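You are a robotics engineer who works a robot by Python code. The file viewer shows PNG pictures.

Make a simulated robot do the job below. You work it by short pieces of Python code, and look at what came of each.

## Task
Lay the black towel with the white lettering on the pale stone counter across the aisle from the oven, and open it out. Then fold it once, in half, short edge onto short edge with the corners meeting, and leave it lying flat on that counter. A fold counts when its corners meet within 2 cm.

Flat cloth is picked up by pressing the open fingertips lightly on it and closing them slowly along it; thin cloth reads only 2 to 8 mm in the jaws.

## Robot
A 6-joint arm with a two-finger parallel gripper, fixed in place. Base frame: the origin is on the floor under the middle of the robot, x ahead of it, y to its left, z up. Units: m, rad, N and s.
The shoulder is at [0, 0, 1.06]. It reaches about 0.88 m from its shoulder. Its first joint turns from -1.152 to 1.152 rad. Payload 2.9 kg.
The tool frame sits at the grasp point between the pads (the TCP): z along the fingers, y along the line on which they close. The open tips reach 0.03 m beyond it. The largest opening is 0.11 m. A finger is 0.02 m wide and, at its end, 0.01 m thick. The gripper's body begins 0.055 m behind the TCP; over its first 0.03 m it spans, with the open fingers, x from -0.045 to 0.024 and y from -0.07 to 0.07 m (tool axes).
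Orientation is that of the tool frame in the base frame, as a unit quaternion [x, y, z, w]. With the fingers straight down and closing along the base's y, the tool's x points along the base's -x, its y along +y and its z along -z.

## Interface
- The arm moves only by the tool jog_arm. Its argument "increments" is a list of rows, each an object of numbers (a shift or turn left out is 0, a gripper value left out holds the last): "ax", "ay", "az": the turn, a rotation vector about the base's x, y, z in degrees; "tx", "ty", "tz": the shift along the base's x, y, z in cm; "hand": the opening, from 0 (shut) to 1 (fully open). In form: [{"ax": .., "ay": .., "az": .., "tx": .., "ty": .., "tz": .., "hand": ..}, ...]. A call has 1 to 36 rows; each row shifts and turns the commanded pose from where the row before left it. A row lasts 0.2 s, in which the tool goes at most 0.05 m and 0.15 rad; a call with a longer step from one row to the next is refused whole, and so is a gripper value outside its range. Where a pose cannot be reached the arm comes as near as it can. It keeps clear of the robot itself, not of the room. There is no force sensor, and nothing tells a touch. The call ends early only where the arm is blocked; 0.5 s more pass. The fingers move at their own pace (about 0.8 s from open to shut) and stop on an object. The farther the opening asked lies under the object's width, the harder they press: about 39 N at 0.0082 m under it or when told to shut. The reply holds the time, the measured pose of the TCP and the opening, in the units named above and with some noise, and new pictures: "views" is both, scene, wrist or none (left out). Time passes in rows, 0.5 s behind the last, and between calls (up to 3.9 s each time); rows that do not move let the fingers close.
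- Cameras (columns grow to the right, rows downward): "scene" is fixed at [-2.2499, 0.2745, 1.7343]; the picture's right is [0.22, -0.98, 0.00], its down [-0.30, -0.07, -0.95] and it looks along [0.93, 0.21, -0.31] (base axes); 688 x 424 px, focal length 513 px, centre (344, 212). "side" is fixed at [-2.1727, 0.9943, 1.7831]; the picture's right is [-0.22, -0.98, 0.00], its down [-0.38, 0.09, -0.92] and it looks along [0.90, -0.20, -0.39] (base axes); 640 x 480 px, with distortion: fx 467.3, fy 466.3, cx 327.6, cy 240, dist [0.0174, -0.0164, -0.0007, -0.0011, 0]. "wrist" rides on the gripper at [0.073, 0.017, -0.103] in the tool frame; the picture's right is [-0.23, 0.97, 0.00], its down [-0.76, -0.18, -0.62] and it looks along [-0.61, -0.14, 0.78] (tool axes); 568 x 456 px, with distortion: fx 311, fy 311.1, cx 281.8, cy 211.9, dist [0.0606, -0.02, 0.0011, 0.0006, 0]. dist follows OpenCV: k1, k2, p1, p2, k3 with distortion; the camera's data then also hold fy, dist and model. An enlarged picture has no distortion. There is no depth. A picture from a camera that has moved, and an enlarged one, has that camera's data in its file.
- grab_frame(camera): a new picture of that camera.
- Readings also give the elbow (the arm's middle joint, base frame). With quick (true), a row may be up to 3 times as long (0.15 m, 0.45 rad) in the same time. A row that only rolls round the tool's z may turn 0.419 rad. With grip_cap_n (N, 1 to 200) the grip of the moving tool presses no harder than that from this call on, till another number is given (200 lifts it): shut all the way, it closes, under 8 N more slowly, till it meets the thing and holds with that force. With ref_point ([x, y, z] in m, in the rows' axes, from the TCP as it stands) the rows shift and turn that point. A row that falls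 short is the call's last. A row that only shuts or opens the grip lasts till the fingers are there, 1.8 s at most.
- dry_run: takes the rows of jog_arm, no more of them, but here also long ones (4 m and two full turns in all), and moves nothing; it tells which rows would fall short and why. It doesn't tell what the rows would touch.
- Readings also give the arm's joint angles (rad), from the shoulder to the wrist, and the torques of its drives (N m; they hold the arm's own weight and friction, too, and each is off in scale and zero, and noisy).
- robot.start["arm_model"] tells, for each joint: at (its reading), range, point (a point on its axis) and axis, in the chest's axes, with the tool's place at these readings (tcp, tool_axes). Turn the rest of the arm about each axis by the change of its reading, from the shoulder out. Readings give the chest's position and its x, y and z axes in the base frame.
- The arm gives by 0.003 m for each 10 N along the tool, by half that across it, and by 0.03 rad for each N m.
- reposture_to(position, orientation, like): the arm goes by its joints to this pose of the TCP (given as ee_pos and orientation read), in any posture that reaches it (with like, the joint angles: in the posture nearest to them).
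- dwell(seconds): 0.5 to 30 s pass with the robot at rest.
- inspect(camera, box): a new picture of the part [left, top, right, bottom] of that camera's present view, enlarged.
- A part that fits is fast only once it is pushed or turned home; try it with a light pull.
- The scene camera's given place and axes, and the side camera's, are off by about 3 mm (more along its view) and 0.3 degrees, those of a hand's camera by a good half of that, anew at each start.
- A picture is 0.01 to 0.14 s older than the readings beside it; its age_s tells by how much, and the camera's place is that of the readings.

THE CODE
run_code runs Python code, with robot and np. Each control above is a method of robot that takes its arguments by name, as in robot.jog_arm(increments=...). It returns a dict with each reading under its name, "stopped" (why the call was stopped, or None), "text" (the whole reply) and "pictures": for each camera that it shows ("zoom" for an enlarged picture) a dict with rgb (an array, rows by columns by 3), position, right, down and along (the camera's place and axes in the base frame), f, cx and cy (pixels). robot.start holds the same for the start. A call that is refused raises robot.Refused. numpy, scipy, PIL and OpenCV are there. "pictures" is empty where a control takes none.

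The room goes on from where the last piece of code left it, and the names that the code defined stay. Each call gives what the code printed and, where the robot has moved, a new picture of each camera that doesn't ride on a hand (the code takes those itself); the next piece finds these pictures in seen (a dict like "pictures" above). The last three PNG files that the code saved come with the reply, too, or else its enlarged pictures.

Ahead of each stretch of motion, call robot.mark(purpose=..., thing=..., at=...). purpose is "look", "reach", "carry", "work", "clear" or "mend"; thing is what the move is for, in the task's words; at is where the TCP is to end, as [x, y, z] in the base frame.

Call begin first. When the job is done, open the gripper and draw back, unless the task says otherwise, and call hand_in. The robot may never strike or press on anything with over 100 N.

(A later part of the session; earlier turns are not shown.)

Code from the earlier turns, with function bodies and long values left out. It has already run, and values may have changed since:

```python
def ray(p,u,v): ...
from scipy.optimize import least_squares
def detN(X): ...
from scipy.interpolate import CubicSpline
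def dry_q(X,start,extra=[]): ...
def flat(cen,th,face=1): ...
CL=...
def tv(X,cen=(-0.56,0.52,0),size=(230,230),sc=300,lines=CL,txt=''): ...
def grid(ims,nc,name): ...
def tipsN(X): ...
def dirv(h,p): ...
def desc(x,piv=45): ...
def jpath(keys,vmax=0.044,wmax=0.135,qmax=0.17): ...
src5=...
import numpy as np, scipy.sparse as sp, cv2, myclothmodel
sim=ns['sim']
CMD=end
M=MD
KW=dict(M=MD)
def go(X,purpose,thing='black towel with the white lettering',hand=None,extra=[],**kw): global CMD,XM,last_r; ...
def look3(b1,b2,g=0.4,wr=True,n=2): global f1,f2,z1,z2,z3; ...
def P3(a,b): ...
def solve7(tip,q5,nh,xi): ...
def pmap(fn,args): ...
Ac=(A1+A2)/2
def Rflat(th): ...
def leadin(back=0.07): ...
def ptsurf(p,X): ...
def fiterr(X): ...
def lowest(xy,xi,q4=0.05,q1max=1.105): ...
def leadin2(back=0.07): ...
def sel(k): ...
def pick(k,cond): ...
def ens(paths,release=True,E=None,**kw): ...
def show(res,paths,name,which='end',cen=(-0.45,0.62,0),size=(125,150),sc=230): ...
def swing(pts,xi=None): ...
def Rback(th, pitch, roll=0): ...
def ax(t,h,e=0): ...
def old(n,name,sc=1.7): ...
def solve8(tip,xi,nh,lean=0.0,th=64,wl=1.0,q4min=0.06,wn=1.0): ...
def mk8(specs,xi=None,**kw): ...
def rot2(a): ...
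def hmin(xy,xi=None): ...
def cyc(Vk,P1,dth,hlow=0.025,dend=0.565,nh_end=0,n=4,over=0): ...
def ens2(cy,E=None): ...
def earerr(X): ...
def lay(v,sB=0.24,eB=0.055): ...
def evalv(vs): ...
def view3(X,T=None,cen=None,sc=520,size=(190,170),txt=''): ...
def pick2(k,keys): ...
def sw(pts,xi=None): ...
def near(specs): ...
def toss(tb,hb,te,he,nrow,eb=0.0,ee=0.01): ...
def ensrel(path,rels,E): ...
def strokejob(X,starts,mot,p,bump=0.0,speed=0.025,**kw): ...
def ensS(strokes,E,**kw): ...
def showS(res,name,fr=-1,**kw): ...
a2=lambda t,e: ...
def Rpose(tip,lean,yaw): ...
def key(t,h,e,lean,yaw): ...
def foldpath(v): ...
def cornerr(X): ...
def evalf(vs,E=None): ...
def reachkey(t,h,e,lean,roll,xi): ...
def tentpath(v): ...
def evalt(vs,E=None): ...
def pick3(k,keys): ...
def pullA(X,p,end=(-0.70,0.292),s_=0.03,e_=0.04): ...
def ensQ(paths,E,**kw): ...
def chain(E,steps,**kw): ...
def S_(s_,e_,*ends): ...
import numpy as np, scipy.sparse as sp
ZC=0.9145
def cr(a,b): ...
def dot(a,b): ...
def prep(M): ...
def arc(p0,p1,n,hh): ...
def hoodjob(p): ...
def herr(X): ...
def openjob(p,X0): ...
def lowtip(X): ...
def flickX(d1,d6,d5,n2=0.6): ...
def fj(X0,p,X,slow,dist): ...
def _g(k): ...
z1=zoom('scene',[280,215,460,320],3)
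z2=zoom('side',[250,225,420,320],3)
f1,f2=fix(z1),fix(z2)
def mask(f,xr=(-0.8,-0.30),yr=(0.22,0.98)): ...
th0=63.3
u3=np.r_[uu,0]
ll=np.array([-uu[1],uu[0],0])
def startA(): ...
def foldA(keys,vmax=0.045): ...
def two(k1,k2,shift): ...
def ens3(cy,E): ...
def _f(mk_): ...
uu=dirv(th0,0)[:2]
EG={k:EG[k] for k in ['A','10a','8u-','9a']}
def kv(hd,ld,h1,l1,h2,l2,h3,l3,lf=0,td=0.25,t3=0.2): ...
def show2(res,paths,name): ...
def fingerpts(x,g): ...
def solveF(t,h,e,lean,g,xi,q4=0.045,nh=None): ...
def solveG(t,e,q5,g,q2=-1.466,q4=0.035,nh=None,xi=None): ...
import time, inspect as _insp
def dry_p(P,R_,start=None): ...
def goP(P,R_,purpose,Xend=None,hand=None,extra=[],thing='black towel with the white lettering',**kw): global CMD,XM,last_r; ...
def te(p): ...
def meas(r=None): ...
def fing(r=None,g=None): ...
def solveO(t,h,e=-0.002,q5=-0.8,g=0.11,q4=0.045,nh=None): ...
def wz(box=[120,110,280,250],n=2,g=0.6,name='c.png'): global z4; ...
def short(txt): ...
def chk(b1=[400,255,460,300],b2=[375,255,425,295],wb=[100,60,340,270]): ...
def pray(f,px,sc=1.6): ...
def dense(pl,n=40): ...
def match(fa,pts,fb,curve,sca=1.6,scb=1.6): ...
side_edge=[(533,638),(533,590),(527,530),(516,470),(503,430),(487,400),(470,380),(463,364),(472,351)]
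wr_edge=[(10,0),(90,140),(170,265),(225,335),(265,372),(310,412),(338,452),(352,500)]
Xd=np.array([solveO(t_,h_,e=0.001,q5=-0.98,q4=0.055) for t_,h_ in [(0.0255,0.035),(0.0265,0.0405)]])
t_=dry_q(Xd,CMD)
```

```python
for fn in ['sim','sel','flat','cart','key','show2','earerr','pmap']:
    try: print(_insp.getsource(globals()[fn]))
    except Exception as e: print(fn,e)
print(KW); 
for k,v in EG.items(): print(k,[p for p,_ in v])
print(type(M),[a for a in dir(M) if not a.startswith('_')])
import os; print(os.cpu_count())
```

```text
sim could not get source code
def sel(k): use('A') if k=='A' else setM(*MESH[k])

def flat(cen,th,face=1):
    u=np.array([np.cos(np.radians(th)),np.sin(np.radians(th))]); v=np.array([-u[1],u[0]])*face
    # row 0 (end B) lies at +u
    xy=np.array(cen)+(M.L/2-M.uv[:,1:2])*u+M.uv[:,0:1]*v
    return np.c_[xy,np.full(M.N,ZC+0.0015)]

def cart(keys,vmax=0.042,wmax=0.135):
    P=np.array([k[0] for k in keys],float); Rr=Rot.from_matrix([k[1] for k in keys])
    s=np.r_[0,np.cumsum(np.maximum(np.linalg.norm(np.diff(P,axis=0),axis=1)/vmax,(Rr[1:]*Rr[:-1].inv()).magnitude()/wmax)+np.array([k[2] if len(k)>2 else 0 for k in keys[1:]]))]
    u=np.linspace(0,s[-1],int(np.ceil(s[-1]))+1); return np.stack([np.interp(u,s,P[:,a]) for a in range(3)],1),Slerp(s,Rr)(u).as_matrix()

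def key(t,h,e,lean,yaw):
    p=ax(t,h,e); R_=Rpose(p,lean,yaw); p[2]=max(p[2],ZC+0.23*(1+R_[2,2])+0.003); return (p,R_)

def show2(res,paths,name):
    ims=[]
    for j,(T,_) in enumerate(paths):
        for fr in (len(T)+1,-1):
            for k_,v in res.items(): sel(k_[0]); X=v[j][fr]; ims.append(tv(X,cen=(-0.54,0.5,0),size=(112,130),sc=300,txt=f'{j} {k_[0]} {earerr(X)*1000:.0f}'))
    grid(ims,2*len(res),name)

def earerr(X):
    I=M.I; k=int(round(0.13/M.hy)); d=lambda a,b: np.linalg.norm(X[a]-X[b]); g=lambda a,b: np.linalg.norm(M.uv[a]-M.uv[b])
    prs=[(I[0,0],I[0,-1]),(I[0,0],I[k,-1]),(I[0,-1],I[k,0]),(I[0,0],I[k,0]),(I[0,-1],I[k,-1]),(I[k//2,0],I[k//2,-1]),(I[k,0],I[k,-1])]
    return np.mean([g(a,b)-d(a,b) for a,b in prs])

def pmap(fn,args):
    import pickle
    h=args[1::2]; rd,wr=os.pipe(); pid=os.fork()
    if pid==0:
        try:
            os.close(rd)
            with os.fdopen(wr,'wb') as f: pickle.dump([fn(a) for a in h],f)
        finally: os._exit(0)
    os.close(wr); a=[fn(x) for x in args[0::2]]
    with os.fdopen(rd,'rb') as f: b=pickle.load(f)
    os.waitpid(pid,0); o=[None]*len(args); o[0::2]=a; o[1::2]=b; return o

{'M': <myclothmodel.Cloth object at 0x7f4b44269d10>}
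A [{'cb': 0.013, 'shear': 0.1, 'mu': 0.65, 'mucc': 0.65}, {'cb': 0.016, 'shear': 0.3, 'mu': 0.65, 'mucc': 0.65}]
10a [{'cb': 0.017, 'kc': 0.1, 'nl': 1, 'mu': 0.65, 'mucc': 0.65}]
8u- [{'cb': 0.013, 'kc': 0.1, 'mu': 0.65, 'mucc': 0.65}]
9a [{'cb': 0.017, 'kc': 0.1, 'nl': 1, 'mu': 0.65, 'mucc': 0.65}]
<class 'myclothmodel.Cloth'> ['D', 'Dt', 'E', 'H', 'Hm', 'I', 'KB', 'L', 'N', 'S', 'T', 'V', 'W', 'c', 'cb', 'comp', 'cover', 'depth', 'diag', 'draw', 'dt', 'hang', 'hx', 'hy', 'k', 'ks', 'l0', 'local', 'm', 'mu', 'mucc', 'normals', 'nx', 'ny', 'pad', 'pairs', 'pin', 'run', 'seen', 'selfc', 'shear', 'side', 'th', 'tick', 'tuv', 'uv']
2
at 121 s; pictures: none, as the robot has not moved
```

```python
import myclothmodel
print(src5)
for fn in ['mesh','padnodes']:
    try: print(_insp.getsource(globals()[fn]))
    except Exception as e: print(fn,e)
import shutil; print([ (x,shutil.which(x)) for x in ('gcc','cc','g++','clang','tcc')])
try:
    import numba; print('numba')
except Exception as e: print(e)
```

```text
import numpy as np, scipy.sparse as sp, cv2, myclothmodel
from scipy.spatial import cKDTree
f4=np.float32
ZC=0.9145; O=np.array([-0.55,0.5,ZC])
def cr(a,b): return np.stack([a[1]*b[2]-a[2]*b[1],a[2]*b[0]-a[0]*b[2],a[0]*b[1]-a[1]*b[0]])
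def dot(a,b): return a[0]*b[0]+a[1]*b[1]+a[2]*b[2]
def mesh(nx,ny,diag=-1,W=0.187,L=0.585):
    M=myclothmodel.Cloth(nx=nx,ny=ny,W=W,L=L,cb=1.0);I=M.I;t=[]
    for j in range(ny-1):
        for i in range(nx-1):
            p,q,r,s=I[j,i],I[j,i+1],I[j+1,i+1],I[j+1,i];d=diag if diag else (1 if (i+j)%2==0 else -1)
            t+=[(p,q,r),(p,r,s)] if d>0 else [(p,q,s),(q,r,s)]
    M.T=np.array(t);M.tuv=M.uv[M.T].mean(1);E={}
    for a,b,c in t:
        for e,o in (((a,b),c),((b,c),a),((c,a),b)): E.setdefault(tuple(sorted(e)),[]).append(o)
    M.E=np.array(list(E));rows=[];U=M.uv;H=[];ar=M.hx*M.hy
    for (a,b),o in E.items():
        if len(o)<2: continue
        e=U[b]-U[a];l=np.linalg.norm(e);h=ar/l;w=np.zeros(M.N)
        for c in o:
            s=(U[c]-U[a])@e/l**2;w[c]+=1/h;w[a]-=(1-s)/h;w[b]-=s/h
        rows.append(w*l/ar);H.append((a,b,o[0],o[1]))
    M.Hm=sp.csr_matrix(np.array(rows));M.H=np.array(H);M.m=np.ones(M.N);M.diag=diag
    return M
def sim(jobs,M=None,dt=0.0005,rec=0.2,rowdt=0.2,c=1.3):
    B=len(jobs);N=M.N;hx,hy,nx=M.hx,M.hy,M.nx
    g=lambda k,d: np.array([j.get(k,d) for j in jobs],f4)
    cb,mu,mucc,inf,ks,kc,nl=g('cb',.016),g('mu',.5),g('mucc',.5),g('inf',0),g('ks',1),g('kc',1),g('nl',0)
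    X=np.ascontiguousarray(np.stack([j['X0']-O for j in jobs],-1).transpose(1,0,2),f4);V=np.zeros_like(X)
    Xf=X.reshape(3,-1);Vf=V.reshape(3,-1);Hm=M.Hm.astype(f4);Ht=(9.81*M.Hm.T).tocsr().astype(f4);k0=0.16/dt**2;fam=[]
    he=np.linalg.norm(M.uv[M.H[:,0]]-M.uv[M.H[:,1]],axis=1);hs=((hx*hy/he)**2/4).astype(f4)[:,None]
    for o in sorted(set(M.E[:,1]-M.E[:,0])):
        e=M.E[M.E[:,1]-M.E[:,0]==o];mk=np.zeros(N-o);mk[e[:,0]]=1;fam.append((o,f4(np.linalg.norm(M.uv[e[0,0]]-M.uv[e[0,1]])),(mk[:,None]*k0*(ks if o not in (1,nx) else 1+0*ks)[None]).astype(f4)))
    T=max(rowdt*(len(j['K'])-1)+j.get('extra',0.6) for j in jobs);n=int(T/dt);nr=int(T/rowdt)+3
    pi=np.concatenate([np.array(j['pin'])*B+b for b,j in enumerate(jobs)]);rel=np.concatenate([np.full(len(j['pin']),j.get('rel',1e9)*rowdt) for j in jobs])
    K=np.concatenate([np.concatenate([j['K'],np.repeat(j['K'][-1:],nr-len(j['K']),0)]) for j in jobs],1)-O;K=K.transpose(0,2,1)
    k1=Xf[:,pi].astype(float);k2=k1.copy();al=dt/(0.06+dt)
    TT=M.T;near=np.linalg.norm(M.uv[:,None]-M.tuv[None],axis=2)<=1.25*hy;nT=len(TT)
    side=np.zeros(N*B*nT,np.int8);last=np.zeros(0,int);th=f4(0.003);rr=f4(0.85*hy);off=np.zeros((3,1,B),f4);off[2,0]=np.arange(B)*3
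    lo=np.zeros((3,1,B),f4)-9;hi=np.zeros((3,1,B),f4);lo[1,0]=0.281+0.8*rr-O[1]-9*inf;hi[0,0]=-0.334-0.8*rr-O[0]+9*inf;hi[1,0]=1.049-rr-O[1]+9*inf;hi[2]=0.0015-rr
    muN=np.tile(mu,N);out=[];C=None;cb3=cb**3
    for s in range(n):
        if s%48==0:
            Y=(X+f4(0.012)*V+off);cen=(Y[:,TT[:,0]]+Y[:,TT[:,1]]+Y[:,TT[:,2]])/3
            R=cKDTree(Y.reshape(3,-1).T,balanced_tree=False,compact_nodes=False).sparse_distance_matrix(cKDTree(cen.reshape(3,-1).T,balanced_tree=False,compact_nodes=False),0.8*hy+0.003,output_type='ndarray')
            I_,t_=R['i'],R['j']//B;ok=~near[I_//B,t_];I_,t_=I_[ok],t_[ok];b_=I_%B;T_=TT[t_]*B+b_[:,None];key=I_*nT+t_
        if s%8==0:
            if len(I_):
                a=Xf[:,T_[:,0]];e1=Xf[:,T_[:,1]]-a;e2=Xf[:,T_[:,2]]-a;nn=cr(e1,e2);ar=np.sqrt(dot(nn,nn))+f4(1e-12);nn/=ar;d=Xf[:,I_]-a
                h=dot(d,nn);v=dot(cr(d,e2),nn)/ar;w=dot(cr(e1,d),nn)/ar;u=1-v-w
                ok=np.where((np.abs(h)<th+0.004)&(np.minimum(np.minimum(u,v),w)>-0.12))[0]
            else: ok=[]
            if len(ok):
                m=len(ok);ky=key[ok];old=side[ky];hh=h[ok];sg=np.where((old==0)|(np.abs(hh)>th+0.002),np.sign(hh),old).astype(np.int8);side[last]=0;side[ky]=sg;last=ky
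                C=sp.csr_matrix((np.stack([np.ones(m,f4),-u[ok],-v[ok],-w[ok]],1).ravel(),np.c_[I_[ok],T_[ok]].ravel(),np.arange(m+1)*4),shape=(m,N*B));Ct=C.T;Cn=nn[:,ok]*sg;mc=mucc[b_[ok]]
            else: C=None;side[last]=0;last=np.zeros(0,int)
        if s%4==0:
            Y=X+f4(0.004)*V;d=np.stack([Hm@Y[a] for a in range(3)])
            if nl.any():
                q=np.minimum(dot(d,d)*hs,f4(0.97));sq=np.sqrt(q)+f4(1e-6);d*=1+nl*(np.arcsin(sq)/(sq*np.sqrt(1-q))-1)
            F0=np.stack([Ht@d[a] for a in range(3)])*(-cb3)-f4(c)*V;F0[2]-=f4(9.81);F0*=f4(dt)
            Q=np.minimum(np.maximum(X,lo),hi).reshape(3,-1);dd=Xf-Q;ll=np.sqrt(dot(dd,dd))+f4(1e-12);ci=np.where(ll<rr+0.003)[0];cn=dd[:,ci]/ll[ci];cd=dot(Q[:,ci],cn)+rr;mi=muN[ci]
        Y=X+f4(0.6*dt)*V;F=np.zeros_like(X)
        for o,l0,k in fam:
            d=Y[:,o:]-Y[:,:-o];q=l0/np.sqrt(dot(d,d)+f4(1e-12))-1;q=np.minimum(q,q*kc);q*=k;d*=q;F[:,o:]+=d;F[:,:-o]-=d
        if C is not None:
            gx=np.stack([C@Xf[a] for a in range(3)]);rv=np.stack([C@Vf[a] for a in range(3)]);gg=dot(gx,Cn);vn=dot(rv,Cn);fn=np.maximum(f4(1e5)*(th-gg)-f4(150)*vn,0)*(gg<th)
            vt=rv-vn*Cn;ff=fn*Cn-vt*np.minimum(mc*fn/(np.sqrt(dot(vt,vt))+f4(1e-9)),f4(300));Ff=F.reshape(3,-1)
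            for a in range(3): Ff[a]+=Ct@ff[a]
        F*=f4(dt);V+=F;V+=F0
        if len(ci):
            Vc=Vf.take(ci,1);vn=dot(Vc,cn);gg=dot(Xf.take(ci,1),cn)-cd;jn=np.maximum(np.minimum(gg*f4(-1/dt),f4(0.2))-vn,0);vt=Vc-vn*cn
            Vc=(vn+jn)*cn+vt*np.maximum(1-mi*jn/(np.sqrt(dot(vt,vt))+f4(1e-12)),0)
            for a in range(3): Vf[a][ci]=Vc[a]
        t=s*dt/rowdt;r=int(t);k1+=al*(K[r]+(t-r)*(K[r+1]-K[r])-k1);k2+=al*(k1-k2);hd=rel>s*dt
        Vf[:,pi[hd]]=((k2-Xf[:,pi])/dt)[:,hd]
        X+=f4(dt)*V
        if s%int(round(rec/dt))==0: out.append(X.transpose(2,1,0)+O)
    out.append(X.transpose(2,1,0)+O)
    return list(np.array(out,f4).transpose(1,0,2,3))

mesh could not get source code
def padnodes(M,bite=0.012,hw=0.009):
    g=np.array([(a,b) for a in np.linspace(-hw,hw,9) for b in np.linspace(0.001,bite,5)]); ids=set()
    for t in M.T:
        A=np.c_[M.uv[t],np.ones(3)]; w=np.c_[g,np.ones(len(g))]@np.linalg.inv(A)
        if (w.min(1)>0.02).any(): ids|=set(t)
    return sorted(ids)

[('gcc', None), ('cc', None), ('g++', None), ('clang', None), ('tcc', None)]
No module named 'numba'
at 121 s; pictures: none, as the robot has not moved
```

```python
def T3(a,b): p,e=P3(a,b); return (1e3*te(p)[0]).round(1),e
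for nm,a,b in [('0 A2',(359,633),(533,671)),('0 A1',(773,332),(614,252)),('d A2',(360,630),(530,666)),('1 A2',(372,607),(534,640)),('1 A1',(757,347),(610,271)),('2 A2',(371,573),(531,603)),('2 A1',(747,344),(606,269)),('now A2',(359,632),(532,669)),('now A1',(772,336),(615,256)),('pucker',(607,437),(577,399)),('p+',(652,428),(589,385)),('hump1',(478,328),(400,300))]:
    print(nm,T3(a,b))
look3([418,272,448,296],[392,266,416,290],wr=False,g=0.35,n=4); wz([100,60,340,300],n=4,g=0.35)
```

```text
0 A2 (array([ -0.3, -92.3,   1.3]), 0.0003)
0 A1 (array([ 0.9, 95.1,  3.4]), 0.0001)
d A2 (array([  0.5, -90.7,   1.2]), 0.0001)
1 A2 (array([  0.4, -86.3,   4.9]), 0.0003)
1 A1 (array([ 1.1, 87.8,  2.3]), 0.0001)
2 A2 (array([  1.5, -85.4,  12.6]), 0.0003)
2 A1 (array([ 1.7, 83.9,  4.4]), 0.0)
now A2 (array([  0.1, -91.9,   1.4]), 0.0002)
now A1 (array([ 0.6, 94.1,  2.9]), 0.0001)
pucker (array([ 1.8, 18.7,  5.5]), 0.0001)
p+ (array([ 0.8, 37.8,  0. ]), 0.0005)
hump1 (array([40.3, 24.3, 20.3]), 0.001)
at 121 s; pictures: a.png, b.png, c.png
```

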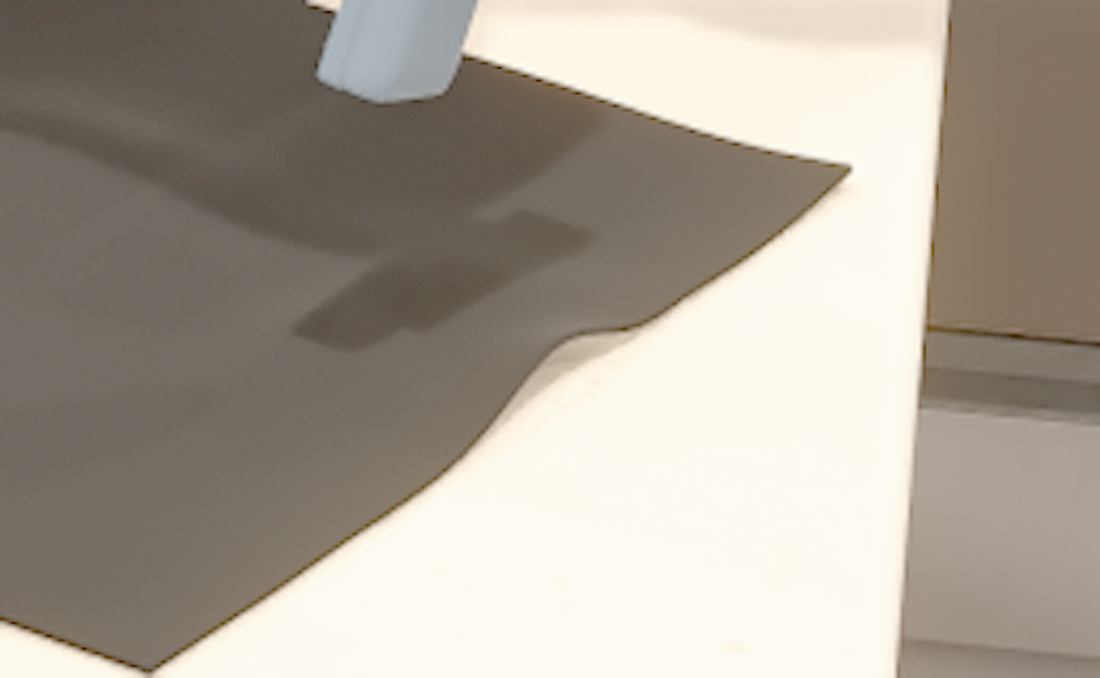

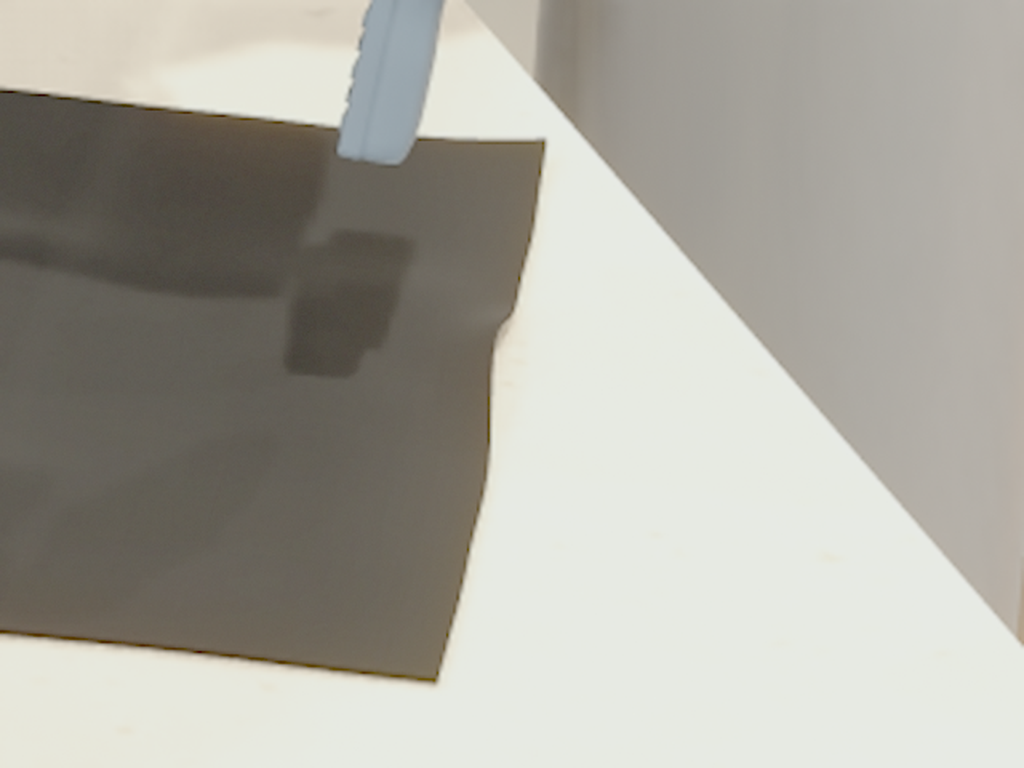

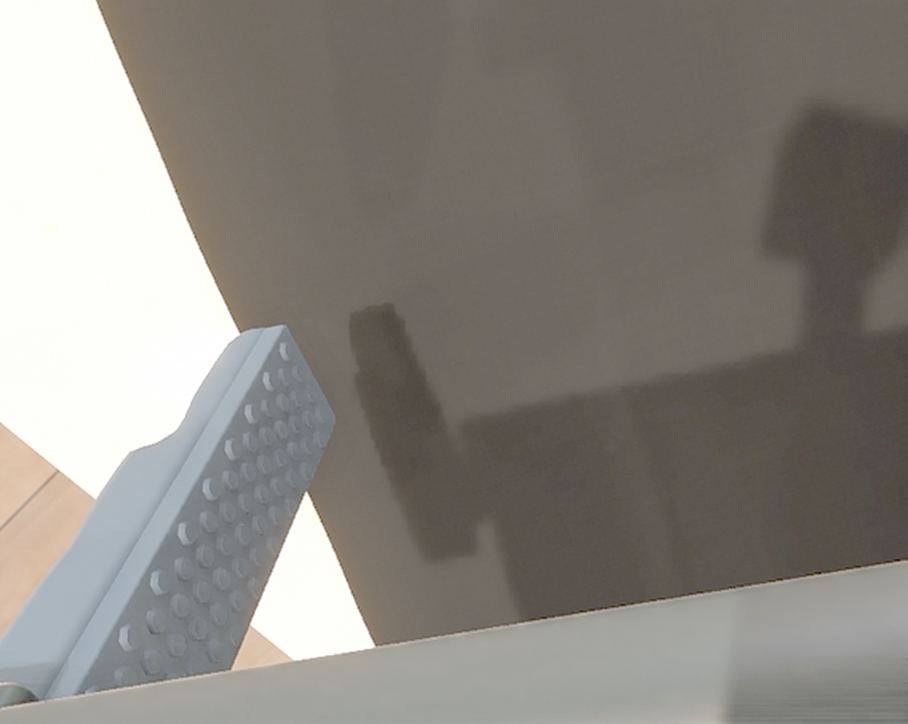

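```python
def teX(X): return 1e3*te(X)
path1=[(0.0,0.0015),(0.003,0.0015),(0.0073,0.0015),(0.0073,0.0015),(0.0115,0.004),(0.015,0.009),(0.019,0.014),(0.0235,0.018),(0.0235,0.018),(0.0235,0.018),(0.025,0.022),(0.027,0.027),(0.0293,0.0315),(0.0293,0.0315),(0.0293,0.0315),(0.030,0.036),(0.0305,0.041),(0.0305,0.041),(0.0305,0.041)]
def jobN(path,e0=0.012,**kw):
    X0=flat(Ac+uu*0.2925,th0+180,-1); X0[:,2]+=1e-4*np.random.RandomState(0).rand(M.N); i=M.I[0][np.argmin(np.abs(M.uv[M.I[0],0]+e0))]; e=-M.uv[i,0]
    return dict(X0=X0,pin=[i],K=np.array([ax(t_,h_,e) for t_,h_ in path])[:,None],extra=0.2,**kw)
def react(X,i,p):
    """force of the pad on node i, in node weights"""
    U=M.uv; F=np.zeros(3); k0=0.16/0.0005**2
    for a,b in M.E[(M.E==i).any(1)]:
        j=b if a==i else a; d=X[i]-X[j]; l0=np.linalg.norm(U[i]-U[j]); q=l0/np.linalg.norm(d)-1; q=min(q,q*p.get('kc',1)); F+=d*q*k0*(1 if abs(a-b) in (1,M.nx) else p.get('ks',1))
    d=M.Hm@X
    if p.get('nl',0):
        he=np.linalg.norm(U[M.H[:,0]]-U[M.H[:,1]],axis=1); q=np.minimum((d*d).sum(1)*(M.hx*M.hy/he)**2/4,0.97); sq=np.sqrt(q)+1e-6; d=d*(np.arcsin(sq)/(sq*np.sqrt(1-q)))[:,None]
    F+=-9.81*p['cb']**3*(M.Hm.T@d)[i]; F[2]-=9.81; return -F/9.81
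PS=[dict(cb=cb,kc=kc,ks=ks,nl=nl,mu=0.65) for cb in (0.013,0.017) for kc in (0.1,0.01,0.003) for ks in (1,0.02) for nl in (0,)]
def _g(k):
    sel(k); jobs=[jobN(path1,**p) for p in PS]; r=sim(jobs,**KW); o=[]
    for p,j,x in zip(PS,jobs,r):
        i=j['pin'][0]; s_=f"{k} {p['cb']} kc{p['kc']} ks{p['ks']}"
        for fr in (4,10,15,19):
            X=x[fr].astype(float); Y=teX(X); F=react(X,i,p)
            s_+=f" | N1 {Y[i+M.nx,0]:.0f},{Y[i+M.nx,2]:.0f} N2 {Y[i+2*M.nx,2]:.0f}"+(f" A2 {Y[M.I[0,-1]].round(0)} A1 {Y[M.I[0,0]].round(0)}" if fr==15 else '')+f" F {F@u3:.1f},{F[2]:.1f}"
        o.append(s_)
    return o
t0=time.time()
for o in pmap(_g,['8u-','8u+','10a','8a']): print('\n'.join(o))
print(time.time()-t0)
```

```text
8u- 0.013 kc0.1 ks1 | N1 32,2 N2 2 F 38.7,-1.3 | N1 34,2 N2 2 F 32.4,-41.2 | N1 30,7 N2 2 A2 [  4. -89.  16.] A1 [10. 76.  2.] F 4.2,13.0 | N1 32,15 N2 2 F 2.7,10.7
8u- 0.013 kc0.1 ks0.02 | N1 33,2 N2 2 F 18.3,0.3 | N1 36,2 N2 2 F 22.3,-21.9 | N1 30,7 N2 2 A2 [  2. -82.   2.] A1 [ 2. 80.  2.] F 4.2,6.7 | N1 33,15 N2 2 F 4.0,9.5
8u- 0.013 kc0.01 ks1 | N1 30,2 N2 2 F 7.3,0.9 | N1 32,2 N2 2 F 8.6,-2.0 | N1 30,7 N2 2 A2 [  1. -84.   2.] A1 [ 2. 81.  2.] F 4.6,9.1 | N1 34,15 N2 2 F 4.3,10.1
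8u- 0.013 kc0.01 ks0.02 | N1 30,2 N2 2 F 5.0,1.0 | N1 33,2 N2 2 F 5.7,-0.1 | N1 30,7 N2 2 A2 [  5. -78.   2.] A1 [ 2. 80.  2.] F 3.1,6.3 | N1 34,15 N2 2 F 2.4,8.7
8u- 0.013 kc0.003 ks1 | N1 29,2 N2 2 F 3.7,1.2 | N1 31,2 N2 2 F 4.9,1.9 | N1 31,7 N2 2 A2 [  2. -83.   2.] A1 [ 3. 79.  2.] F 3.6,7.3 | N1 35,15 N2 2 F 3.0,9.2
8u- 0.013 kc0.003 ks0.02 | N1 29,2 N2 2 F 3.0,1.2 | N1 30,2 N2 2 F 3.5,2.3 | N1 30,7 N2 2 A2 [  5. -78.   2.] A1 [ 3. 79.  2.] F 2.5,6.1 | N1 34,15 N2 2 F 1.7,8.5
8u- 0.017 kc0.1 ks1 | N1 32,2 N2 2 F 38.8,-1.2 | N1 34,2 N2 2 F 33.1,-41.0 | N1 31,7 N2 2 A2 [  4. -89.  16.] A1 [ 7. 80.  4.] F 5.5,12.7 | N1 33,15 N2 2 F 4.3,11.2
8u- 0.017 kc0.1 ks0.02 | N1 33,2 N2 2 F 18.6,0.4 | N1 37,2 N2 2 F 22.9,-21.4 | N1 30,7 N2 2 A2 [  2. -82.   2.] A1 [ 2. 80.  2.] F 5.2,6.7 | N1 33,15 N2 2 F 4.9,9.2
8u- 0.017 kc0.01 ks1 | N1 30,2 N2 2 F 7.5,1.0 | N1 33,2 N2 2 F 9.1,-1.7 | N1 32,7 N2 2 A2 [  1. -85.   4.] A1 [ 2. 81.  2.] F 5.2,8.9 | N1 35,15 N2 2 F 5.0,9.8
8u- 0.017 kc0.01 ks0.02 | N1 30,2 N2 2 F 5.3,1.1 | N1 33,2 N2 2 F 6.3,0.4 | N1 32,7 N2 2 A2 [  4. -79.   2.] A1 [ 2. 80.  2.] F 3.8,6.1 | N1 35,15 N2 2 F 3.1,8.7
8u- 0.017 kc0.003 ks1 | N1 29,2 N2 2 F 3.9,1.2 | N1 32,2 N2 2 F 5.4,2.5 | N1 33,7 N2 2 A2 [  2. -83.   2.] A1 [ 3. 80.  2.] F 4.1,7.3 | N1 37,15 N2 2 F 3.5,9.1
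8u- 0.017 kc0.003 ks0.02 | N1 29,2 N2 2 F 3.2,1.2 | N1 31,2 N2 2 F 4.1,2.9 | N1 32,7 N2 2 A2 [  4. -79.   2.] A1 [ 3. 80.  2.] F 3.0,6.0 | N1 35,15 N2 2 F 2.3,8.5
8u+ 0.013 kc0.1 ks1 | N1 31,2 N2 2 F 40.9,-1.5 | N1 34,2 N2 2 F 31.9,-43.6 | N1 29,7 N2 2 A2 [  3. -83.   2.] A1 [12. 91. 24.] F 4.0,12.4 | N1 32,14 N2 2 F 3.8,12.1
8u+ 0.013 kc0.1 ks0.02 | N1 33,2 N2 2 F 18.5,0.3 | N1 36,2 N2 2 F 23.0,-21.9 | N1 30,7 N2 2 A2 [  1. -84.   2.] A1 [ 3. 80.  2.] F 4.5,6.7 | N1 33,15 N2 2 F 4.2,10.0
8u+ 0.013 kc0.01 ks1 | N1 30,2 N2 2 F 7.4,0.9 | N1 32,2 N2 2 F 8.4,-2.1 | N1 30,7 N2 2 A2 [  1. -83.   2.] A1 [ 3. 85. 11.] F 4.1,8.9 | N1 34,15 N2 2 F 3.9,10.5
8u+ 0.013 kc0.01 ks0.02 | N1 30,2 N2 2 F 5.2,1.1 | N1 33,2 N2 2 F 5.9,-0.2 | N1 30,7 N2 2 A2 [  1. -82.   2.] A1 [ 7. 76.  2.] F 3.4,6.6 | N1 34,15 N2 2 F 2.6,9.0
8u+ 0.013 kc0.003 ks1 | N1 29,2 N2 2 F 3.8,1.2 | N1 31,2 N2 2 F 4.9,2.1 | N1 31,7 N2 2 A2 [  2. -82.   2.] A1 [ 3. 81.  2.] F 3.6,7.4 | N1 36,15 N2 2 F 3.0,9.6
8u+ 0.013 kc0.003 ks0.02 | N1 29,2 N2 2 F 3.1,1.2 | N1 30,2 N2 2 F 3.6,2.4 | N1 30,7 N2 2 A2 [  2. -81.   2.] A1 [ 7. 75.  2.] F 2.6,6.3 | N1 33,15 N2 2 F 1.8,8.7
8u+ 0.017 kc0.1 ks1 | N1 31,2 N2 2 F 41.0,-1.4 | N1 34,2 N2 2 F 32.9,-43.3 | N1 30,7 N2 2 A2 [  2. -84.   2.] A1 [13. 91. 24.] F 5.2,12.0 | N1 33,14 N2 2 F 4.9,11.3
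8u+ 0.017 kc0.1 ks0.02 | N1 33,2 N2 2 F 18.7,0.4 | N1 37,2 N2 2 F 23.4,-21.4 | N1 30,7 N2 2 A2 [  1. -84.   2.] A1 [ 3. 80.  2.] F 5.4,6.7 | N1 34,15 N2 2 F 4.9,9.6
8u+ 0.017 kc0.01 ks1 | N1 30,2 N2 2 F 7.6,1.0 | N1 33,2 N2 2 F 9.0,-1.6 | N1 32,7 N2 2 A2 [  1. -83.   2.] A1 [ 3. 86. 13.] F 4.8,8.8 | N1 35,15 N2 2 F 4.6,10.2
8u+ 0.017 kc0.01 ks0.02 | N1 30,2 N2 2 F 5.4,1.1 | N1 33,2 N2 2 F 6.5,0.3 | N1 32,7 N2 2 A2 [  1. -82.   2.] A1 [ 5. 77.  2.] F 4.0,6.3 | N1 34,15 N2 2 F 3.1,9.1
8u+ 0.017 kc0.003 ks1 | N1 29,2 N2 2 F 4.0,1.2 | N1 32,2 N2 2 F 5.4,2.6 | N1 33,7 N2 2 A2 [  2. -82.   2.] A1 [ 2. 81.  3.] F 4.1,7.4 | N1 37,15 N2 2 F 3.4,9.3
8u+ 0.017 kc0.003 ks0.02 | N1 29,2 N2 2 F 3.3,1.2 | N1 31,2 N2 2 F 4.2,2.9 | N1 32,7 N2 2 A2 [  2. -82.   2.] A1 [ 5. 77.  2.] F 3.1,6.2 | N1 34,15 N2 2 F 2.3,8.8
10a 0.013 kc0.1 ks1 | N1 27,2 N2 2 F 51.0,-2.6 | N1 27,2 N2 2 F 13.3,-28.3 | N1 27,13 N2 2 A2 [  2. -82.   6.] A1 [ 4. 77.  2.] F 9.0,13.3 | N1 40,22 N2 2 F 3.5,11.8
10a 0.013 kc0.1 ks0.02 | N1 28,2 N2 2 F 19.7,0.4 | N1 29,2 N2 2 F 10.9,-9.6 | N1 28,13 N2 2 A2 [  1. -83.   2.] A1 [ 3. 80.  2.] F 6.9,9.8 | N1 35,21 N2 2 F 5.7,13.8
10a 0.013 kc0.01 ks1 | N1 25,2 N2 2 F 9.5,1.1 | N1 26,2 N2 2 F 7.8,0.8 | N1 31,14 N2 2 A2 [  1. -84.   2.] A1 [ 1. 81.  2.] F 7.4,12.5 | N1 39,22 N2 2 F 4.1,10.7
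10a 0.013 kc0.01 ks0.02 | N1 25,2 N2 2 F 6.1,1.3 | N1 26,2 N2 2 F 5.7,2.1 | N1 29,13 N2 2 A2 [  2. -81.   2.] A1 [ 3. 79.  2.] F 5.4,9.8 | N1 34,20 N2 2 F 4.2,12.7
10a 0.013 kc0.003 ks1 | N1 24,2 N2 2 F 4.9,1.4 | N1 25,2 N2 2 F 5.4,3.9 | N1 32,13 N2 2 A2 [  2. -82.   2.] A1 [ 2. 80.  2.] F 5.1,11.2 | N1 38,21 N2 2 F 3.3,13.9
10a 0.013 kc0.003 ks0.02 | N1 23,2 N2 2 F 3.9,1.4 | N1 25,2 N2 2 F 4.2,3.9 | N1 30,13 N2 2 A2 [  2. -81.   2.] A1 [ 3. 79.  2.] F 4.0,10.1 | N1 34,20 N2 2 F 3.0,12.5
10a 0.017 kc0.1 ks1 | N1 27,2 N2 2 F 51.2,-2.3 | N1 27,2 N2 2 F 16.1,-27.3 | N1 28,13 N2 2 A2 [  2. -88.  13.] A1 [ 3. 78.  2.] F 11.6,11.8 | N1 39,22 N2 2 F 7.5,10.3
10a 0.017 kc0.1 ks0.02 | N1 28,2 N2 2 F 20.2,0.6 | N1 29,2 N2 2 F 12.4,-8.8 | N1 29,13 N2 2 A2 [  1. -83.   2.] A1 [ 2. 81.  2.] F 9.0,10.0 | N1 35,21 N2 2 F 7.5,13.0
10a 0.017 kc0.01 ks1 | N1 25,2 N2 2 F 9.7,1.2 | N1 27,2 N2 2 F 9.1,1.8 | N1 32,14 N2 2 A2 [  1. -84.   2.] A1 [ 1. 81.  2.] F 8.7,11.7 | N1 38,21 N2 2 F 6.0,15.0
10a 0.017 kc0.01 ks0.02 | N1 25,2 N2 2 F 6.4,1.5 | N1 27,2 N2 2 F 7.0,2.9 | N1 31,13 N2 2 A2 [  2. -81.   2.] A1 [ 3. 80.  2.] F 6.5,9.9 | N1 35,20 N2 2 F 5.1,13.0
10a 0.017 kc0.003 ks1 | N1 24,2 N2 2 F 5.2,1.5 | N1 28,3 N2 2 F 6.5,4.7 | N1 34,14 N2 2 A2 [  2. -83.   2.] A1 [ 2. 81.  2.] F 5.6,11.4 | N1 37,21 N2 2 F 3.4,16.0
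10a 0.017 kc0.003 ks0.02 | N1 24,2 N2 2 F 4.1,1.6 | N1 27,4 N2 2 F 5.3,4.6 | N1 32,13 N2 2 A2 [  3. -81.   2.] A1 [ 3. 79.  2.] F 4.6,10.2 | N1 35,21 N2 2 F 3.3,13.5
8a 0.013 kc0.1 ks1 | N1 30,2 N2 2 F 33.7,-1.1 | N1 33,2 N2 2 F 27.2,-36.8 | N1 29,7 N2 2 A2 [  4. -78.   2.] A1 [ 9. 90. 26.] F 4.5,15.1 | N1 31,14 N2 2 F 4.0,13.7
8a 0.013 kc0.1 ks0.02 | N1 33,2 N2 2 F 18.9,0.2 | N1 36,2 N2 2 F 23.2,-22.2 | N1 29,7 N2 2 A2 [  1. -83.   2.] A1 [ 3. 79.  2.] F 4.4,5.2 | N1 32,14 N2 2 F 3.7,9.1
8a 0.013 kc0.01 ks1 | N1 29,2 N2 2 F 6.2,1.0 | N1 32,2 N2 2 F 8.6,-1.1 | N1 30,7 N2 2 A2 [  1. -84.   2.] A1 [ 2. 82.  5.] F 4.5,9.0 | N1 34,15 N2 2 F 3.8,8.9
8a 0.013 kc0.01 ks0.02 | N1 30,2 N2 2 F 5.1,1.0 | N1 33,2 N2 2 F 6.0,-0.2 | N1 30,7 N2 2 A2 [  2. -81.   2.] A1 [ 4. 78.  2.] F 3.4,5.7 | N1 31,14 N2 2 F 2.5,8.3
8a 0.013 kc0.003 ks1 | N1 28,2 N2 2 F 3.3,1.2 | N1 31,2 N2 2 F 5.1,2.3 | N1 31,7 N2 2 A2 [  1. -84.   2.] A1 [ 3. 80.  2.] F 3.6,7.3 | N1 35,15 N2 2 F 2.8,10.5
8a 0.013 kc0.003 ks0.02 | N1 29,2 N2 2 F 3.1,1.2 | N1 30,2 N2 2 F 3.6,2.3 | N1 29,7 N2 2 A2 [  2. -81.   2.] A1 [ 5. 77.  2.] F 2.6,5.8 | N1 31,14 N2 2 F 2.0,8.3
8a 0.017 kc0.1 ks1 | N1 30,2 N2 2 F 33.9,-1.0 | N1 33,2 N2 2 F 28.5,-36.7 | N1 29,7 N2 2 A2 [  3. -80.   3.] A1 [10. 91. 26.] F 5.3,14.1 | N1 32,14 N2 2 F 4.9,12.9
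8a 0.017 kc0.1 ks0.02 | N1 33,2 N2 2 F 19.2,0.2 | N1 36,2 N2 2 F 23.7,-21.9 | N1 30,7 N2 2 A2 [  1. -83.   2.] A1 [ 3. 80.  2.] F 5.2,5.8 | N1 33,14 N2 2 F 4.6,9.4
8a 0.017 kc0.01 ks1 | N1 29,2 N2 2 F 6.4,1.1 | N1 32,2 N2 2 F 9.2,-0.7 | N1 31,7 N2 2 A2 [  1. -84.   2.] A1 [ 2. 84.  7.] F 5.2,9.3 | N1 35,15 N2 2 F 5.2,9.2
8a 0.017 kc0.01 ks0.02 | N1 30,2 N2 2 F 5.4,1.1 | N1 33,2 N2 2 F 6.6,0.3 | N1 31,7 N2 2 A2 [  1. -82.   2.] A1 [ 4. 79.  2.] F 4.0,6.1 | N1 32,14 N2 3 F 3.2,8.8
8a 0.017 kc0.003 ks1 | N1 29,2 N2 2 F 3.6,1.3 | N1 31,2 N2 2 F 5.6,2.8 | N1 33,7 N2 2 A2 [  1. -84.   2.] A1 [ 2. 81.  2.] F 4.1,7.8 | N1 38,15 N2 2 F 3.4,10.1
8a 0.017 kc0.003 ks0.02 | N1 29,2 N2 2 F 3.3,1.3 | N1 31,2 N2 2 F 4.2,2.8 | N1 31,7 N2 2 A2 [  2. -81.   2.] A1 [ 4. 79.  2.] F 3.1,6.3 | N1 33,14 N2 2 F 2.5,8.6
27.296867609024048
at 121 s; pictures: none, as the robot has not moved
```

```python
x0=solveO(0.028,0.008,e=0.002,q5=-0.85,g=0.004)
print(desc(x0,0))
KEYS=[(-0.07,0.023,-6),(-0.16,0.027,-10),(-0.25,0.03,-15),(-0.11,0.12,-15),(0.04,0.10,-15),(0.2,0.05,-10),(0.315,0.025,0)]
ks=mk8([(ax(t_,h_),th0,l_) for t_,h_,l_ in KEYS],xi=x0,th=th0)
def dsc(x):
    T,R_=tipsN(x); T,R_=T[0],R_[0]; a=(1e3*te(T)[0]).round(0)
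    return f"t,e,h {a} lean {np.degrees(np.arcsin(R_[:,2]@u3)):.0f} side {np.degrees(np.arcsin(R_[:,2]@ll)):.0f} yaw {np.degrees(np.arctan2(R_[1,0],R_[0,0]))%360-th0-90:.0f} xel {np.degrees(np.arcsin(R_[2,0])):.0f} q{x.round(2)} det {detN(x[None])[0]:.1f}"
for x in ks: print(dsc(x))
```

```text
tip [-0.612  0.36   0.925] h 0.011 z(135, -76) n(62, 4) d(135, -76) q[ 0.44 -1.46  0.04 -0.85 -1.46 -0.82] det 6.8
t,e,h [30.  2. 11.] lean 4 side 13 yaw 0 xel 13 q[ 0.44 -1.46  0.04 -0.85 -1.46 -0.82] det 6.8
t,e,h [-70.   0.  23.] lean -2 side 11 yaw 0 xel 11 q[ 0.36 -1.46  0.1  -0.43 -1.59 -0.32] det 2.6
t,e,h [-160.    0.   27.] lean -3 side 13 yaw 0 xel 13 q[ 0.25 -1.46  0.1  -0.22 -1.55 -0.01] det 0.7
t,e,h [-250.   -0.   30.] lean -15 side 19 yaw 0 xel 19 q[ 0.26 -1.45  0.06  0.75 -1.29  0.92] det 4.0
t,e,h [-110.   -0.  120.] lean -15 side 24 yaw 0 xel 25 q[ 0.5  -1.32  0.06  1.22 -1.28  1.17] det 9.1
t,e,h [ 40.   0. 100.] lean -15 side 26 yaw -0 xel 27 q[ 0.75 -1.35  0.06  1.31 -1.18  1.02] det 8.7
t,e,h [200.   0.  50.] lean -10 side 31 yaw -0 xel 32 q[ 0.96 -1.45  0.06  1.08 -1.1   0.57] det 6.0
t,e,h [314.   2.  29.] lean 11 side 25 yaw 0 xel 25 q[ 0.9  -1.46  0.04  0.01 -1.24 -0.38] det -2.8
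at 121 s; pictures: none, as the robot has not moved
```

```python
def solveQ(t,h,e=0.0,q5=-0.8,q4=0.06,nh=None,q2min=-1.457):
    """tip centre at (t,e), h as asked or as low as joint 2 allows"""
    p=ax(t,h,e); nh=th0 if nh is None else nh
    def mk(v,q2=None): return np.array([v[0],v[3] if q2 is None else q2,q4,q5,v[1],v[2]])
    def f(v,q2=None):
        T,R_=tipsN(mk(v,q2)); T,R_=T[0],R_[0]; return np.r_[10*(T[:2]-p[:2]),R_[:,0]@dirv(nh,0),10*(T[2]-p[2]) if q2 is None else v[3]]
    a=np.pi-np.arctan2(p[1],p[0]); v0=[a+0.12*q5,-1.3,q5-(a-0.46),-1.43]
    v=least_squares(f,v0,xtol=1e-12,ftol=1e-12).x; x=mk(v)
    if x[1]<q2min: x=mk(least_squares(f,np.r_[v[:3],0],args=(q2min,),xtol=1e-12,ftol=1e-12).x,q2min)
    return x
for t_ in (-0.28,-0.25,-0.16,-0.07,0.03,0.2,0.28,0.3,0.32,0.34):
    print(t_,' | '.join((lambda x:(lambda T,R_: f"{q5}: h{1e3*(T[0,2]-ZC):.0f} l{np.degrees(np.arcsin(R_[0,:,2]@u3)):.0f} s{np.degrees(np.arcsin(R_[0,:,2]@ll)):.0f} d{detN(x[None])[0]:.1f}")(*tipsN(x)))(solveQ(t_,0,q5=q5,q4=0.05)) for q5 in (-0.9,-0.6,-0.3,0,0.3,0.6,0.9,1.1)))
```

```text
-0.28 -0.9: h39 l5 s32 d4.0 | -0.6: h27 l-1 s25 d1.8 | -0.3: h24 l-5 s21 d-0.6 | 0: h23 l-7 s20 d-1.6 | 0.3: h24 l-10 s19 d-0.6 | 0.6: h27 l-15 s20 d1.8 | 0.9: h39 l-24 s20 d4.0 | 1.1: h65 l-37 s20 d3.3
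-0.25 -0.9: h31 l5 s28 d4.8 | -0.6: h23 l-1 s22 d2.3 | -0.3: h20 l-4 s19 d-0.2 | 0: h19 l-6 s18 d-1.2 | 0.3: h20 l-8 s17 d-0.2 | 0.6: h23 l-12 s18 d2.3 | 0.9: h31 l-20 s19 d4.8 | 1.1: h50 l-31 s19 d4.7
-0.16 -0.9: h17 l4 s19 d6.4 | -0.6: h14 l-0 s15 d3.5 | -0.3: h13 l-2 s13 d0.7 | 0: h13 l-2 s12 d-0.3 | 0.3: h13 l-3 s13 d0.7 | 0.6: h14 l-6 s14 d3.5 | 0.9: h17 l-11 s16 d6.4 | 1.1: h26 l-19 s18 d7.3
-0.07 -0.9: h12 l4 s15 d7.2 | -0.6: h11 l0 s12 d4.0 | -0.3: h11 l-1 s10 d1.2 | 0: h11 l-1 s9 d0.1 | 0.3: h11 l-1 s10 d1.2 | 0.6: h11 l-2 s12 d4.0 | 0.9: h12 l-6 s14 d7.2 | 1.1: h17 l-12 s17 d8.4
0.03 -0.9: h12 l6 s14 d7.3 | -0.6: h11 l2 s12 d4.1 | -0.3: h10 l1 s10 d1.2 | 0: h10 l1 s9 d0.1 | 0.3: h10 l1 s10 d1.2 | 0.6: h11 l-0 s12 d4.1 | 0.9: h12 l-4 s15 d7.3 | 1.1: h17 l-9 s18 d8.5
0.2 -0.9: h28 l18 s18 d5.2 | -0.6: h20 l11 s17 d2.6 | -0.3: h18 l7 s16 d0.0 | 0: h18 l5 s16 d-1.0 | 0.3: h18 l3 s18 d-0.0 | 0.6: h20 l1 s20 d2.6 | 0.9: h28 l-5 s26 d5.2 | 1.1: h44 l-12 s32 d5.3
0.28 -0.9: h51 l29 s21 d2.9 | -0.6: h34 l18 s21 d1.2 | -0.3: h29 l13 s22 d-1.1 | 0: h28 l9 s22 d-2.1 | 0.3: h29 l6 s25 d-1.1 | 0.6: h34 l2 s29 d1.2 | 0.9: h51 l-5 s37 d2.9 | 1.1: h88 l-14 s48 d1.5
0.3 -0.9: h60 l33 s22 d2.2 | -0.6: h40 l21 s22 d0.7 | -0.3: h33 l15 s23 d-1.5 | 0: h32 l10 s24 d-2.4 | 0.3: h33 l7 s27 d-1.5 | 0.6: h40 l3 s31 d0.7 | 0.9: h60 l-5 s41 d2.2 | 1.1: h108 l-14 s54 d-0.0
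0.32 -0.9: h71 l36 s22 d1.4 | -0.6: h46 l23 s24 d0.3 | -0.3: h38 l16 s24 d-1.8 | 0: h36 l12 s26 d-2.8 | 0.3: h38 l8 s29 d-1.8 | 0.6: h46 l3 s34 d0.2 | 0.9: h71 l-5 s45 d1.4 | 1.1: h267 l-19 s69 d-9.2
0.34 -0.9: h85 l41 s23 d0.4 | -0.6: h53 l26 s25 d-0.3 | -0.3: h44 l19 s26 d-2.2 | 0: h41 l14 s28 d-3.1 | 0.3: h44 l9 s31 d-2.2 | 0.6: h53 l4 s37 d-0.3 | 0.9: h84 l-4 s49 d0.4 | 1.1: h201 l-16 s72 d-5.9
at 121 s; pictures: none, as the robot has not moved
```

```python
def kpath(specs,x0,**kw): return jpath([x0]+[solveQ(t_,h_,e_,q5,q4,nh=th0+yw) for t_,h_,e_,q5,q4,yw in specs],**kw)
def jobG(X,kind,p,hold=2,release=True):
    T,Rs=tipsN(np.array(list(X)+[X[-1]]*hold)); X0=flat(Ac+uu*0.29,th0+180,-1); X0[:,2]+=1e-4*np.random.RandomState(1).rand(M.N); L=M.hy
    if kind=='edge':
        pin=list(M.pad); lc=np.c_[M.uv[pin,0],0*M.uv[pin,0],M.uv[pin,1]-0.011]; K0=[]
        for a in np.radians([0,30,60,80]):
            K0.append(np.array([np.r_[X0[i,:2]+uu*L*(1-np.cos(a)),ZC+0.0015+L*np.sin(a)] if i<M.nx else X0[i] for i in pin]))
    else:
        c=[i for i in range(M.nx) if abs(M.uv[i,0])<0.6*M.hx]; pin=[M.I[j,i] for j in range(3) for i in c]; rw=np.array([j for j in range(3) for i in c])
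        if len(c)==1: pin+=[M.I[1,c[0]-1],M.I[1,c[0]+1]]; rw=np.r_[rw,1,1]
        lc=np.c_[M.uv[pin,0],0.002*(rw-1),np.where(rw==1,-L,0)+0.004]; K0=[]
        for a in np.radians([0,30,60,80]):
            K0.append(X0[pin]+np.outer((1-rw)*L*(1-np.cos(a)),u3)+np.outer((rw==1)*L*np.sin(a),[0,0,1]))
    K=T[:,None]+np.einsum('nij,kj->nki',Rs,lc); K[:,:,2]=np.maximum(K[:,:,2],ZC+0.0015); K=np.r_[np.array(K0),K]
    j=dict(X0=X0,pin=pin,K=K,extra=1.4 if release else 0.4,**p)
    if release: j['rel']=len(K)
    return j
def ensG(cases,E=None,release=True):
    E=E or EG
    def _g(k):
        sel(k); jobs=[jobG(X,kind,p,release=release) for p,_ in E[k] for X,kind in cases]
        r=[x for c in np.array_split(np.arange(len(jobs)),int(np.ceil(len(jobs)/24))) for x in sim([jobs[i] for i in c],**KW)]
        return [r[i*len(cases):(i+1)*len(cases)] for i in range(len(E[k]))]
    ks=list(E); o=pmap(_g,ks); return {(k,i):v for k,vs in zip(ks,o) for i,v in enumerate(vs)}
def score(X):
    Y=teX(X); I=M.I; d1=Y[I[0,0]]-Y[I[-1,0]]; d2=Y[I[0,-1]]-Y[I[-1,-1]]; m=(d1[0]+d2[0])/2
    return max(np.hypot(d1[0]-m,d1[1]),np.hypot(d2[0]-m,d2[1])),m,Y[I[-1],0].mean(),Y[I[0,M.nx//2],0]-(Y[I[0,0],0]+Y[I[0,-1],0])/2
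def showG(res,cases,name,pre=True):
    ims=[]
    for j,(X,kind) in enumerate(cases):
        for fr in ((len(X)+5,-1) if pre else (-1,)):
            for k_,v in res.items(): sel(k_[0]); Y=v[j][fr]; sc=score(Y); ims.append(tv(Y,cen=(-0.55,0.48,0),size=(112,135),sc=300,txt=f'{j}{k_[0]} {sc[0]:.0f} {sc[1]:.0f} {sc[3]:.0f}'))
    grid(ims,2*len(res),name)
x0=solveQ(0.027,0.010,0,-0.85,0.045)
S1=[(-0.07,0.022,0,-0.8,0.06,0),(-0.16,0.026,0,-0.75,0.06,0),(-0.26,0.034,0,-0.65,0.07,0),(-0.20,0.075,0,0,0.2,0),(-0.11,0.12,0,0.9,0.1,0),(0.04,0.10,0,1.1,0.06,0),(0.2,0.055,0,0.9,0.06,0),(0.295,0.036,0,0.5,0.05,0)]
S2=S1[:3]+[(-0.20,0.09,0,0,0.2,0),(-0.11,0.17,0,0.9,0.1,0),(0.04,0.20,0,1.1,0.06,0),(0.2,0.12,0,0.9,0.06,0),(0.295,0.036,0,0.5,0.05,0)]
cases=[(kpath(S,x0),kind) for S in (S1,S2) for kind in ('edge','ridge')]
print([len(c[0]) for c in cases]); t0=time.time(); res=ensG(cases); print(time.time()-t0); showG(res,cases,'a.png')
```

```text
[27, 27, 28, 28]
68.74280524253845
at 121 s; pictures: a.png
```

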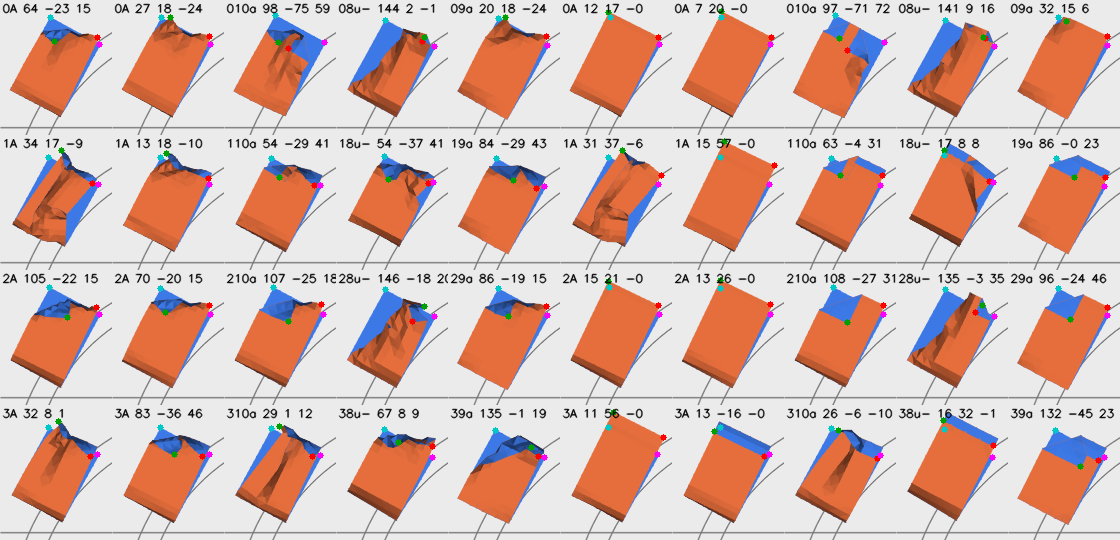

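```python
def trace(res,cases,j,frs=None):
    X,kind=cases[j]; T,Rs=tipsN(np.array(list(X)+[X[-1]]*3))
    for r in (frs or range(2,len(X)+2,2)):
        s_=f"{r:2d} t{1e3*te(T[r])[0,0]:5.0f} h{1e3*(T[r,2]-ZC):4.0f} l{np.degrees(np.arcsin(Rs[r,:,2]@u3)):4.0f}"
        for k_,v in res.items():
            sel(k_[0]); Y=teX(v[j][r+5]); c=Y[M.I[0,(M.nx-1)//2:M.nx//2+1]].mean(0); a,b=Y[M.I[0,0]]-c,Y[M.I[0,-1]]-c
            s_+=" |%4.0f%4.0f%4.0f;%4.0f%4.0f%4.0f"%(*a,*b)
        print(s_)
print(list(res)); trace(res,cases,0)
X=cases[0][0]; ims=[]
for k_ in [('A',1),('10a',0),('8u-',0)]:
    sel(k_[0])
    for r in (6,9,12,15,17,19,21,23,25,28):
        Y=res[k_][0][r+5]; c=Y[M.I[0,M.nx//2]]
        vw=-0.55*ll+0.75*u3*-1+np.array([0,0,-0.35]); vw/=np.linalg.norm(vw); rt=np.cross(vw,[0,0,1]); rt/=np.linalg.norm(rt); up=np.cross(rt,vw)
        im=M.draw(Y,rt,up,c-np.array([0,0,0.05]),520,(140,150),CL); cv2.putText(im,f'{k_[0]} {r}',(2,12),0,0.38,(0,0,0),1,16); ims.append(im)
grid(ims,10,'a.png')
```

```text
[('A', 0), ('A', 1), ('10a', 0), ('8u-', 0), ('9a', 0)]
 2 t  -61 h  22 l   1 | -10  84 -39; -11 -77 -35 | -12  83 -40; -14 -85 -18 | -12  86 -35; -14 -78 -34 |  -8  61 -49;  19 -90  17 | -12  86 -34;  -9 -75 -27
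 4 t -148 h  25 l   1 | -12  58 -63;   1 -49 -54 | -10  82 -43; -16 -83 -19 | -12  83 -42;  -3 -55 -51 | -11  59 -53;  21 -89  21 | -10  85 -36;  -9 -73 -25
 6 t -235 h  31 l  -0 | -20  58 -64;  -4 -41 -57 | -16  78 -48; -18 -76 -25 | -18  73 -54;  -8 -53 -48 |  10  16 -65;  31 -83  26 | -12  83 -41; -10 -73 -22
 8 t -255 h  50 l  -4 | -31  60 -58; -23 -46 -54 | -23  79 -43; -28 -70 -31 | -28  73 -47; -18 -51 -47 | -26  37 -69;  40 -81  17 | -16  86 -34; -16 -71 -25
10 t -213 h  72 l  -5 | -40  26 -64; -23 -15 -57 | -42  66 -43; -37 -27 -49 | -48  37 -63; -30 -44 -48 | -16  -6 -80;  64 -35 -19 |  -8  89 -29; -42 -41 -39
12 t -179 h  86 l  -3 | -41  10 -62; -30  -7 -51 | -54  48 -44; -44 -21 -40 | -43  -3 -72; -46 -20 -45 |  -2 -15 -79;  44  19 -39 |  26  61 -56; -42 -15 -43
14 t -156 h 109 l  -3 | -45   8 -59; -30  -3 -54 | -43  74 -30; -48 -17 -36 | -49  -4 -67; -52 -14 -40 |  -4 -15 -79;  54  13 -38 |  14  66 -58; -42  -8 -40
16 t -109 h 120 l  -3 | -46  12 -60; -13  18 -55 |  42  30 -62; -32  18 -46 | -54 -12 -61; -47  17 -50 | -19  -8 -80;  30  28 -51 |  17  58 -62; -41   0 -36
18 t  -23 h 106 l  -3 |  15  76 -49;  -3  15 -59 |  36  39 -65; -21  21 -51 | -35 -23 -70; -39  21 -54 | -51  -4 -64; -13  37 -53 |  26  53 -64; -23  10 -33
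20 t   63 h  97 l  -4 | -42  54 -55; -48  -4 -46 |  -4  82 -43; -46  -3 -44 | -54 -32 -41; -64 -10 -40 | -68  11 -38; -21  51 -35 |  23  81 -38; -59 -18 -13
22 t  146 h  73 l  -4 |  15  38 -70; -56 -35 -34 |  22  77 -48;  23 -83 -17 | -67   5 -31; -72 -23 -21 | -50  30 -61;  -6  54 -40 |  13  81 -44;  -6 -24 -37
24 t  225 h  49 l  -2 |  27  69 -52; -60 -24 -33 |  22  78 -44;  -1 -36 -46 | -63  -2 -25; -65 -40 -26 | -25  37 -39;   4  52 -42 |  31  76 -39;  20 -66 -30
26 t  295 h  36 l   4 |  21  77 -42; -66 -37 -20 |  24  77 -42;  21 -69 -28 | -63  -3 -23; -57 -42 -31 |  -6  50 -38;   7  50 -43 |  28  78 -36;   0 -47 -29
28 t  295 h  36 l   4 |  24  76 -44; -56 -41 -32 |  26  76 -42;  21 -70 -26 | -61  -6 -29; -55 -42 -34 |  -6  50 -37;  10  51 -42 |  28  77 -35;  16 -55 -29
at 121 s; pictures: a.png
```

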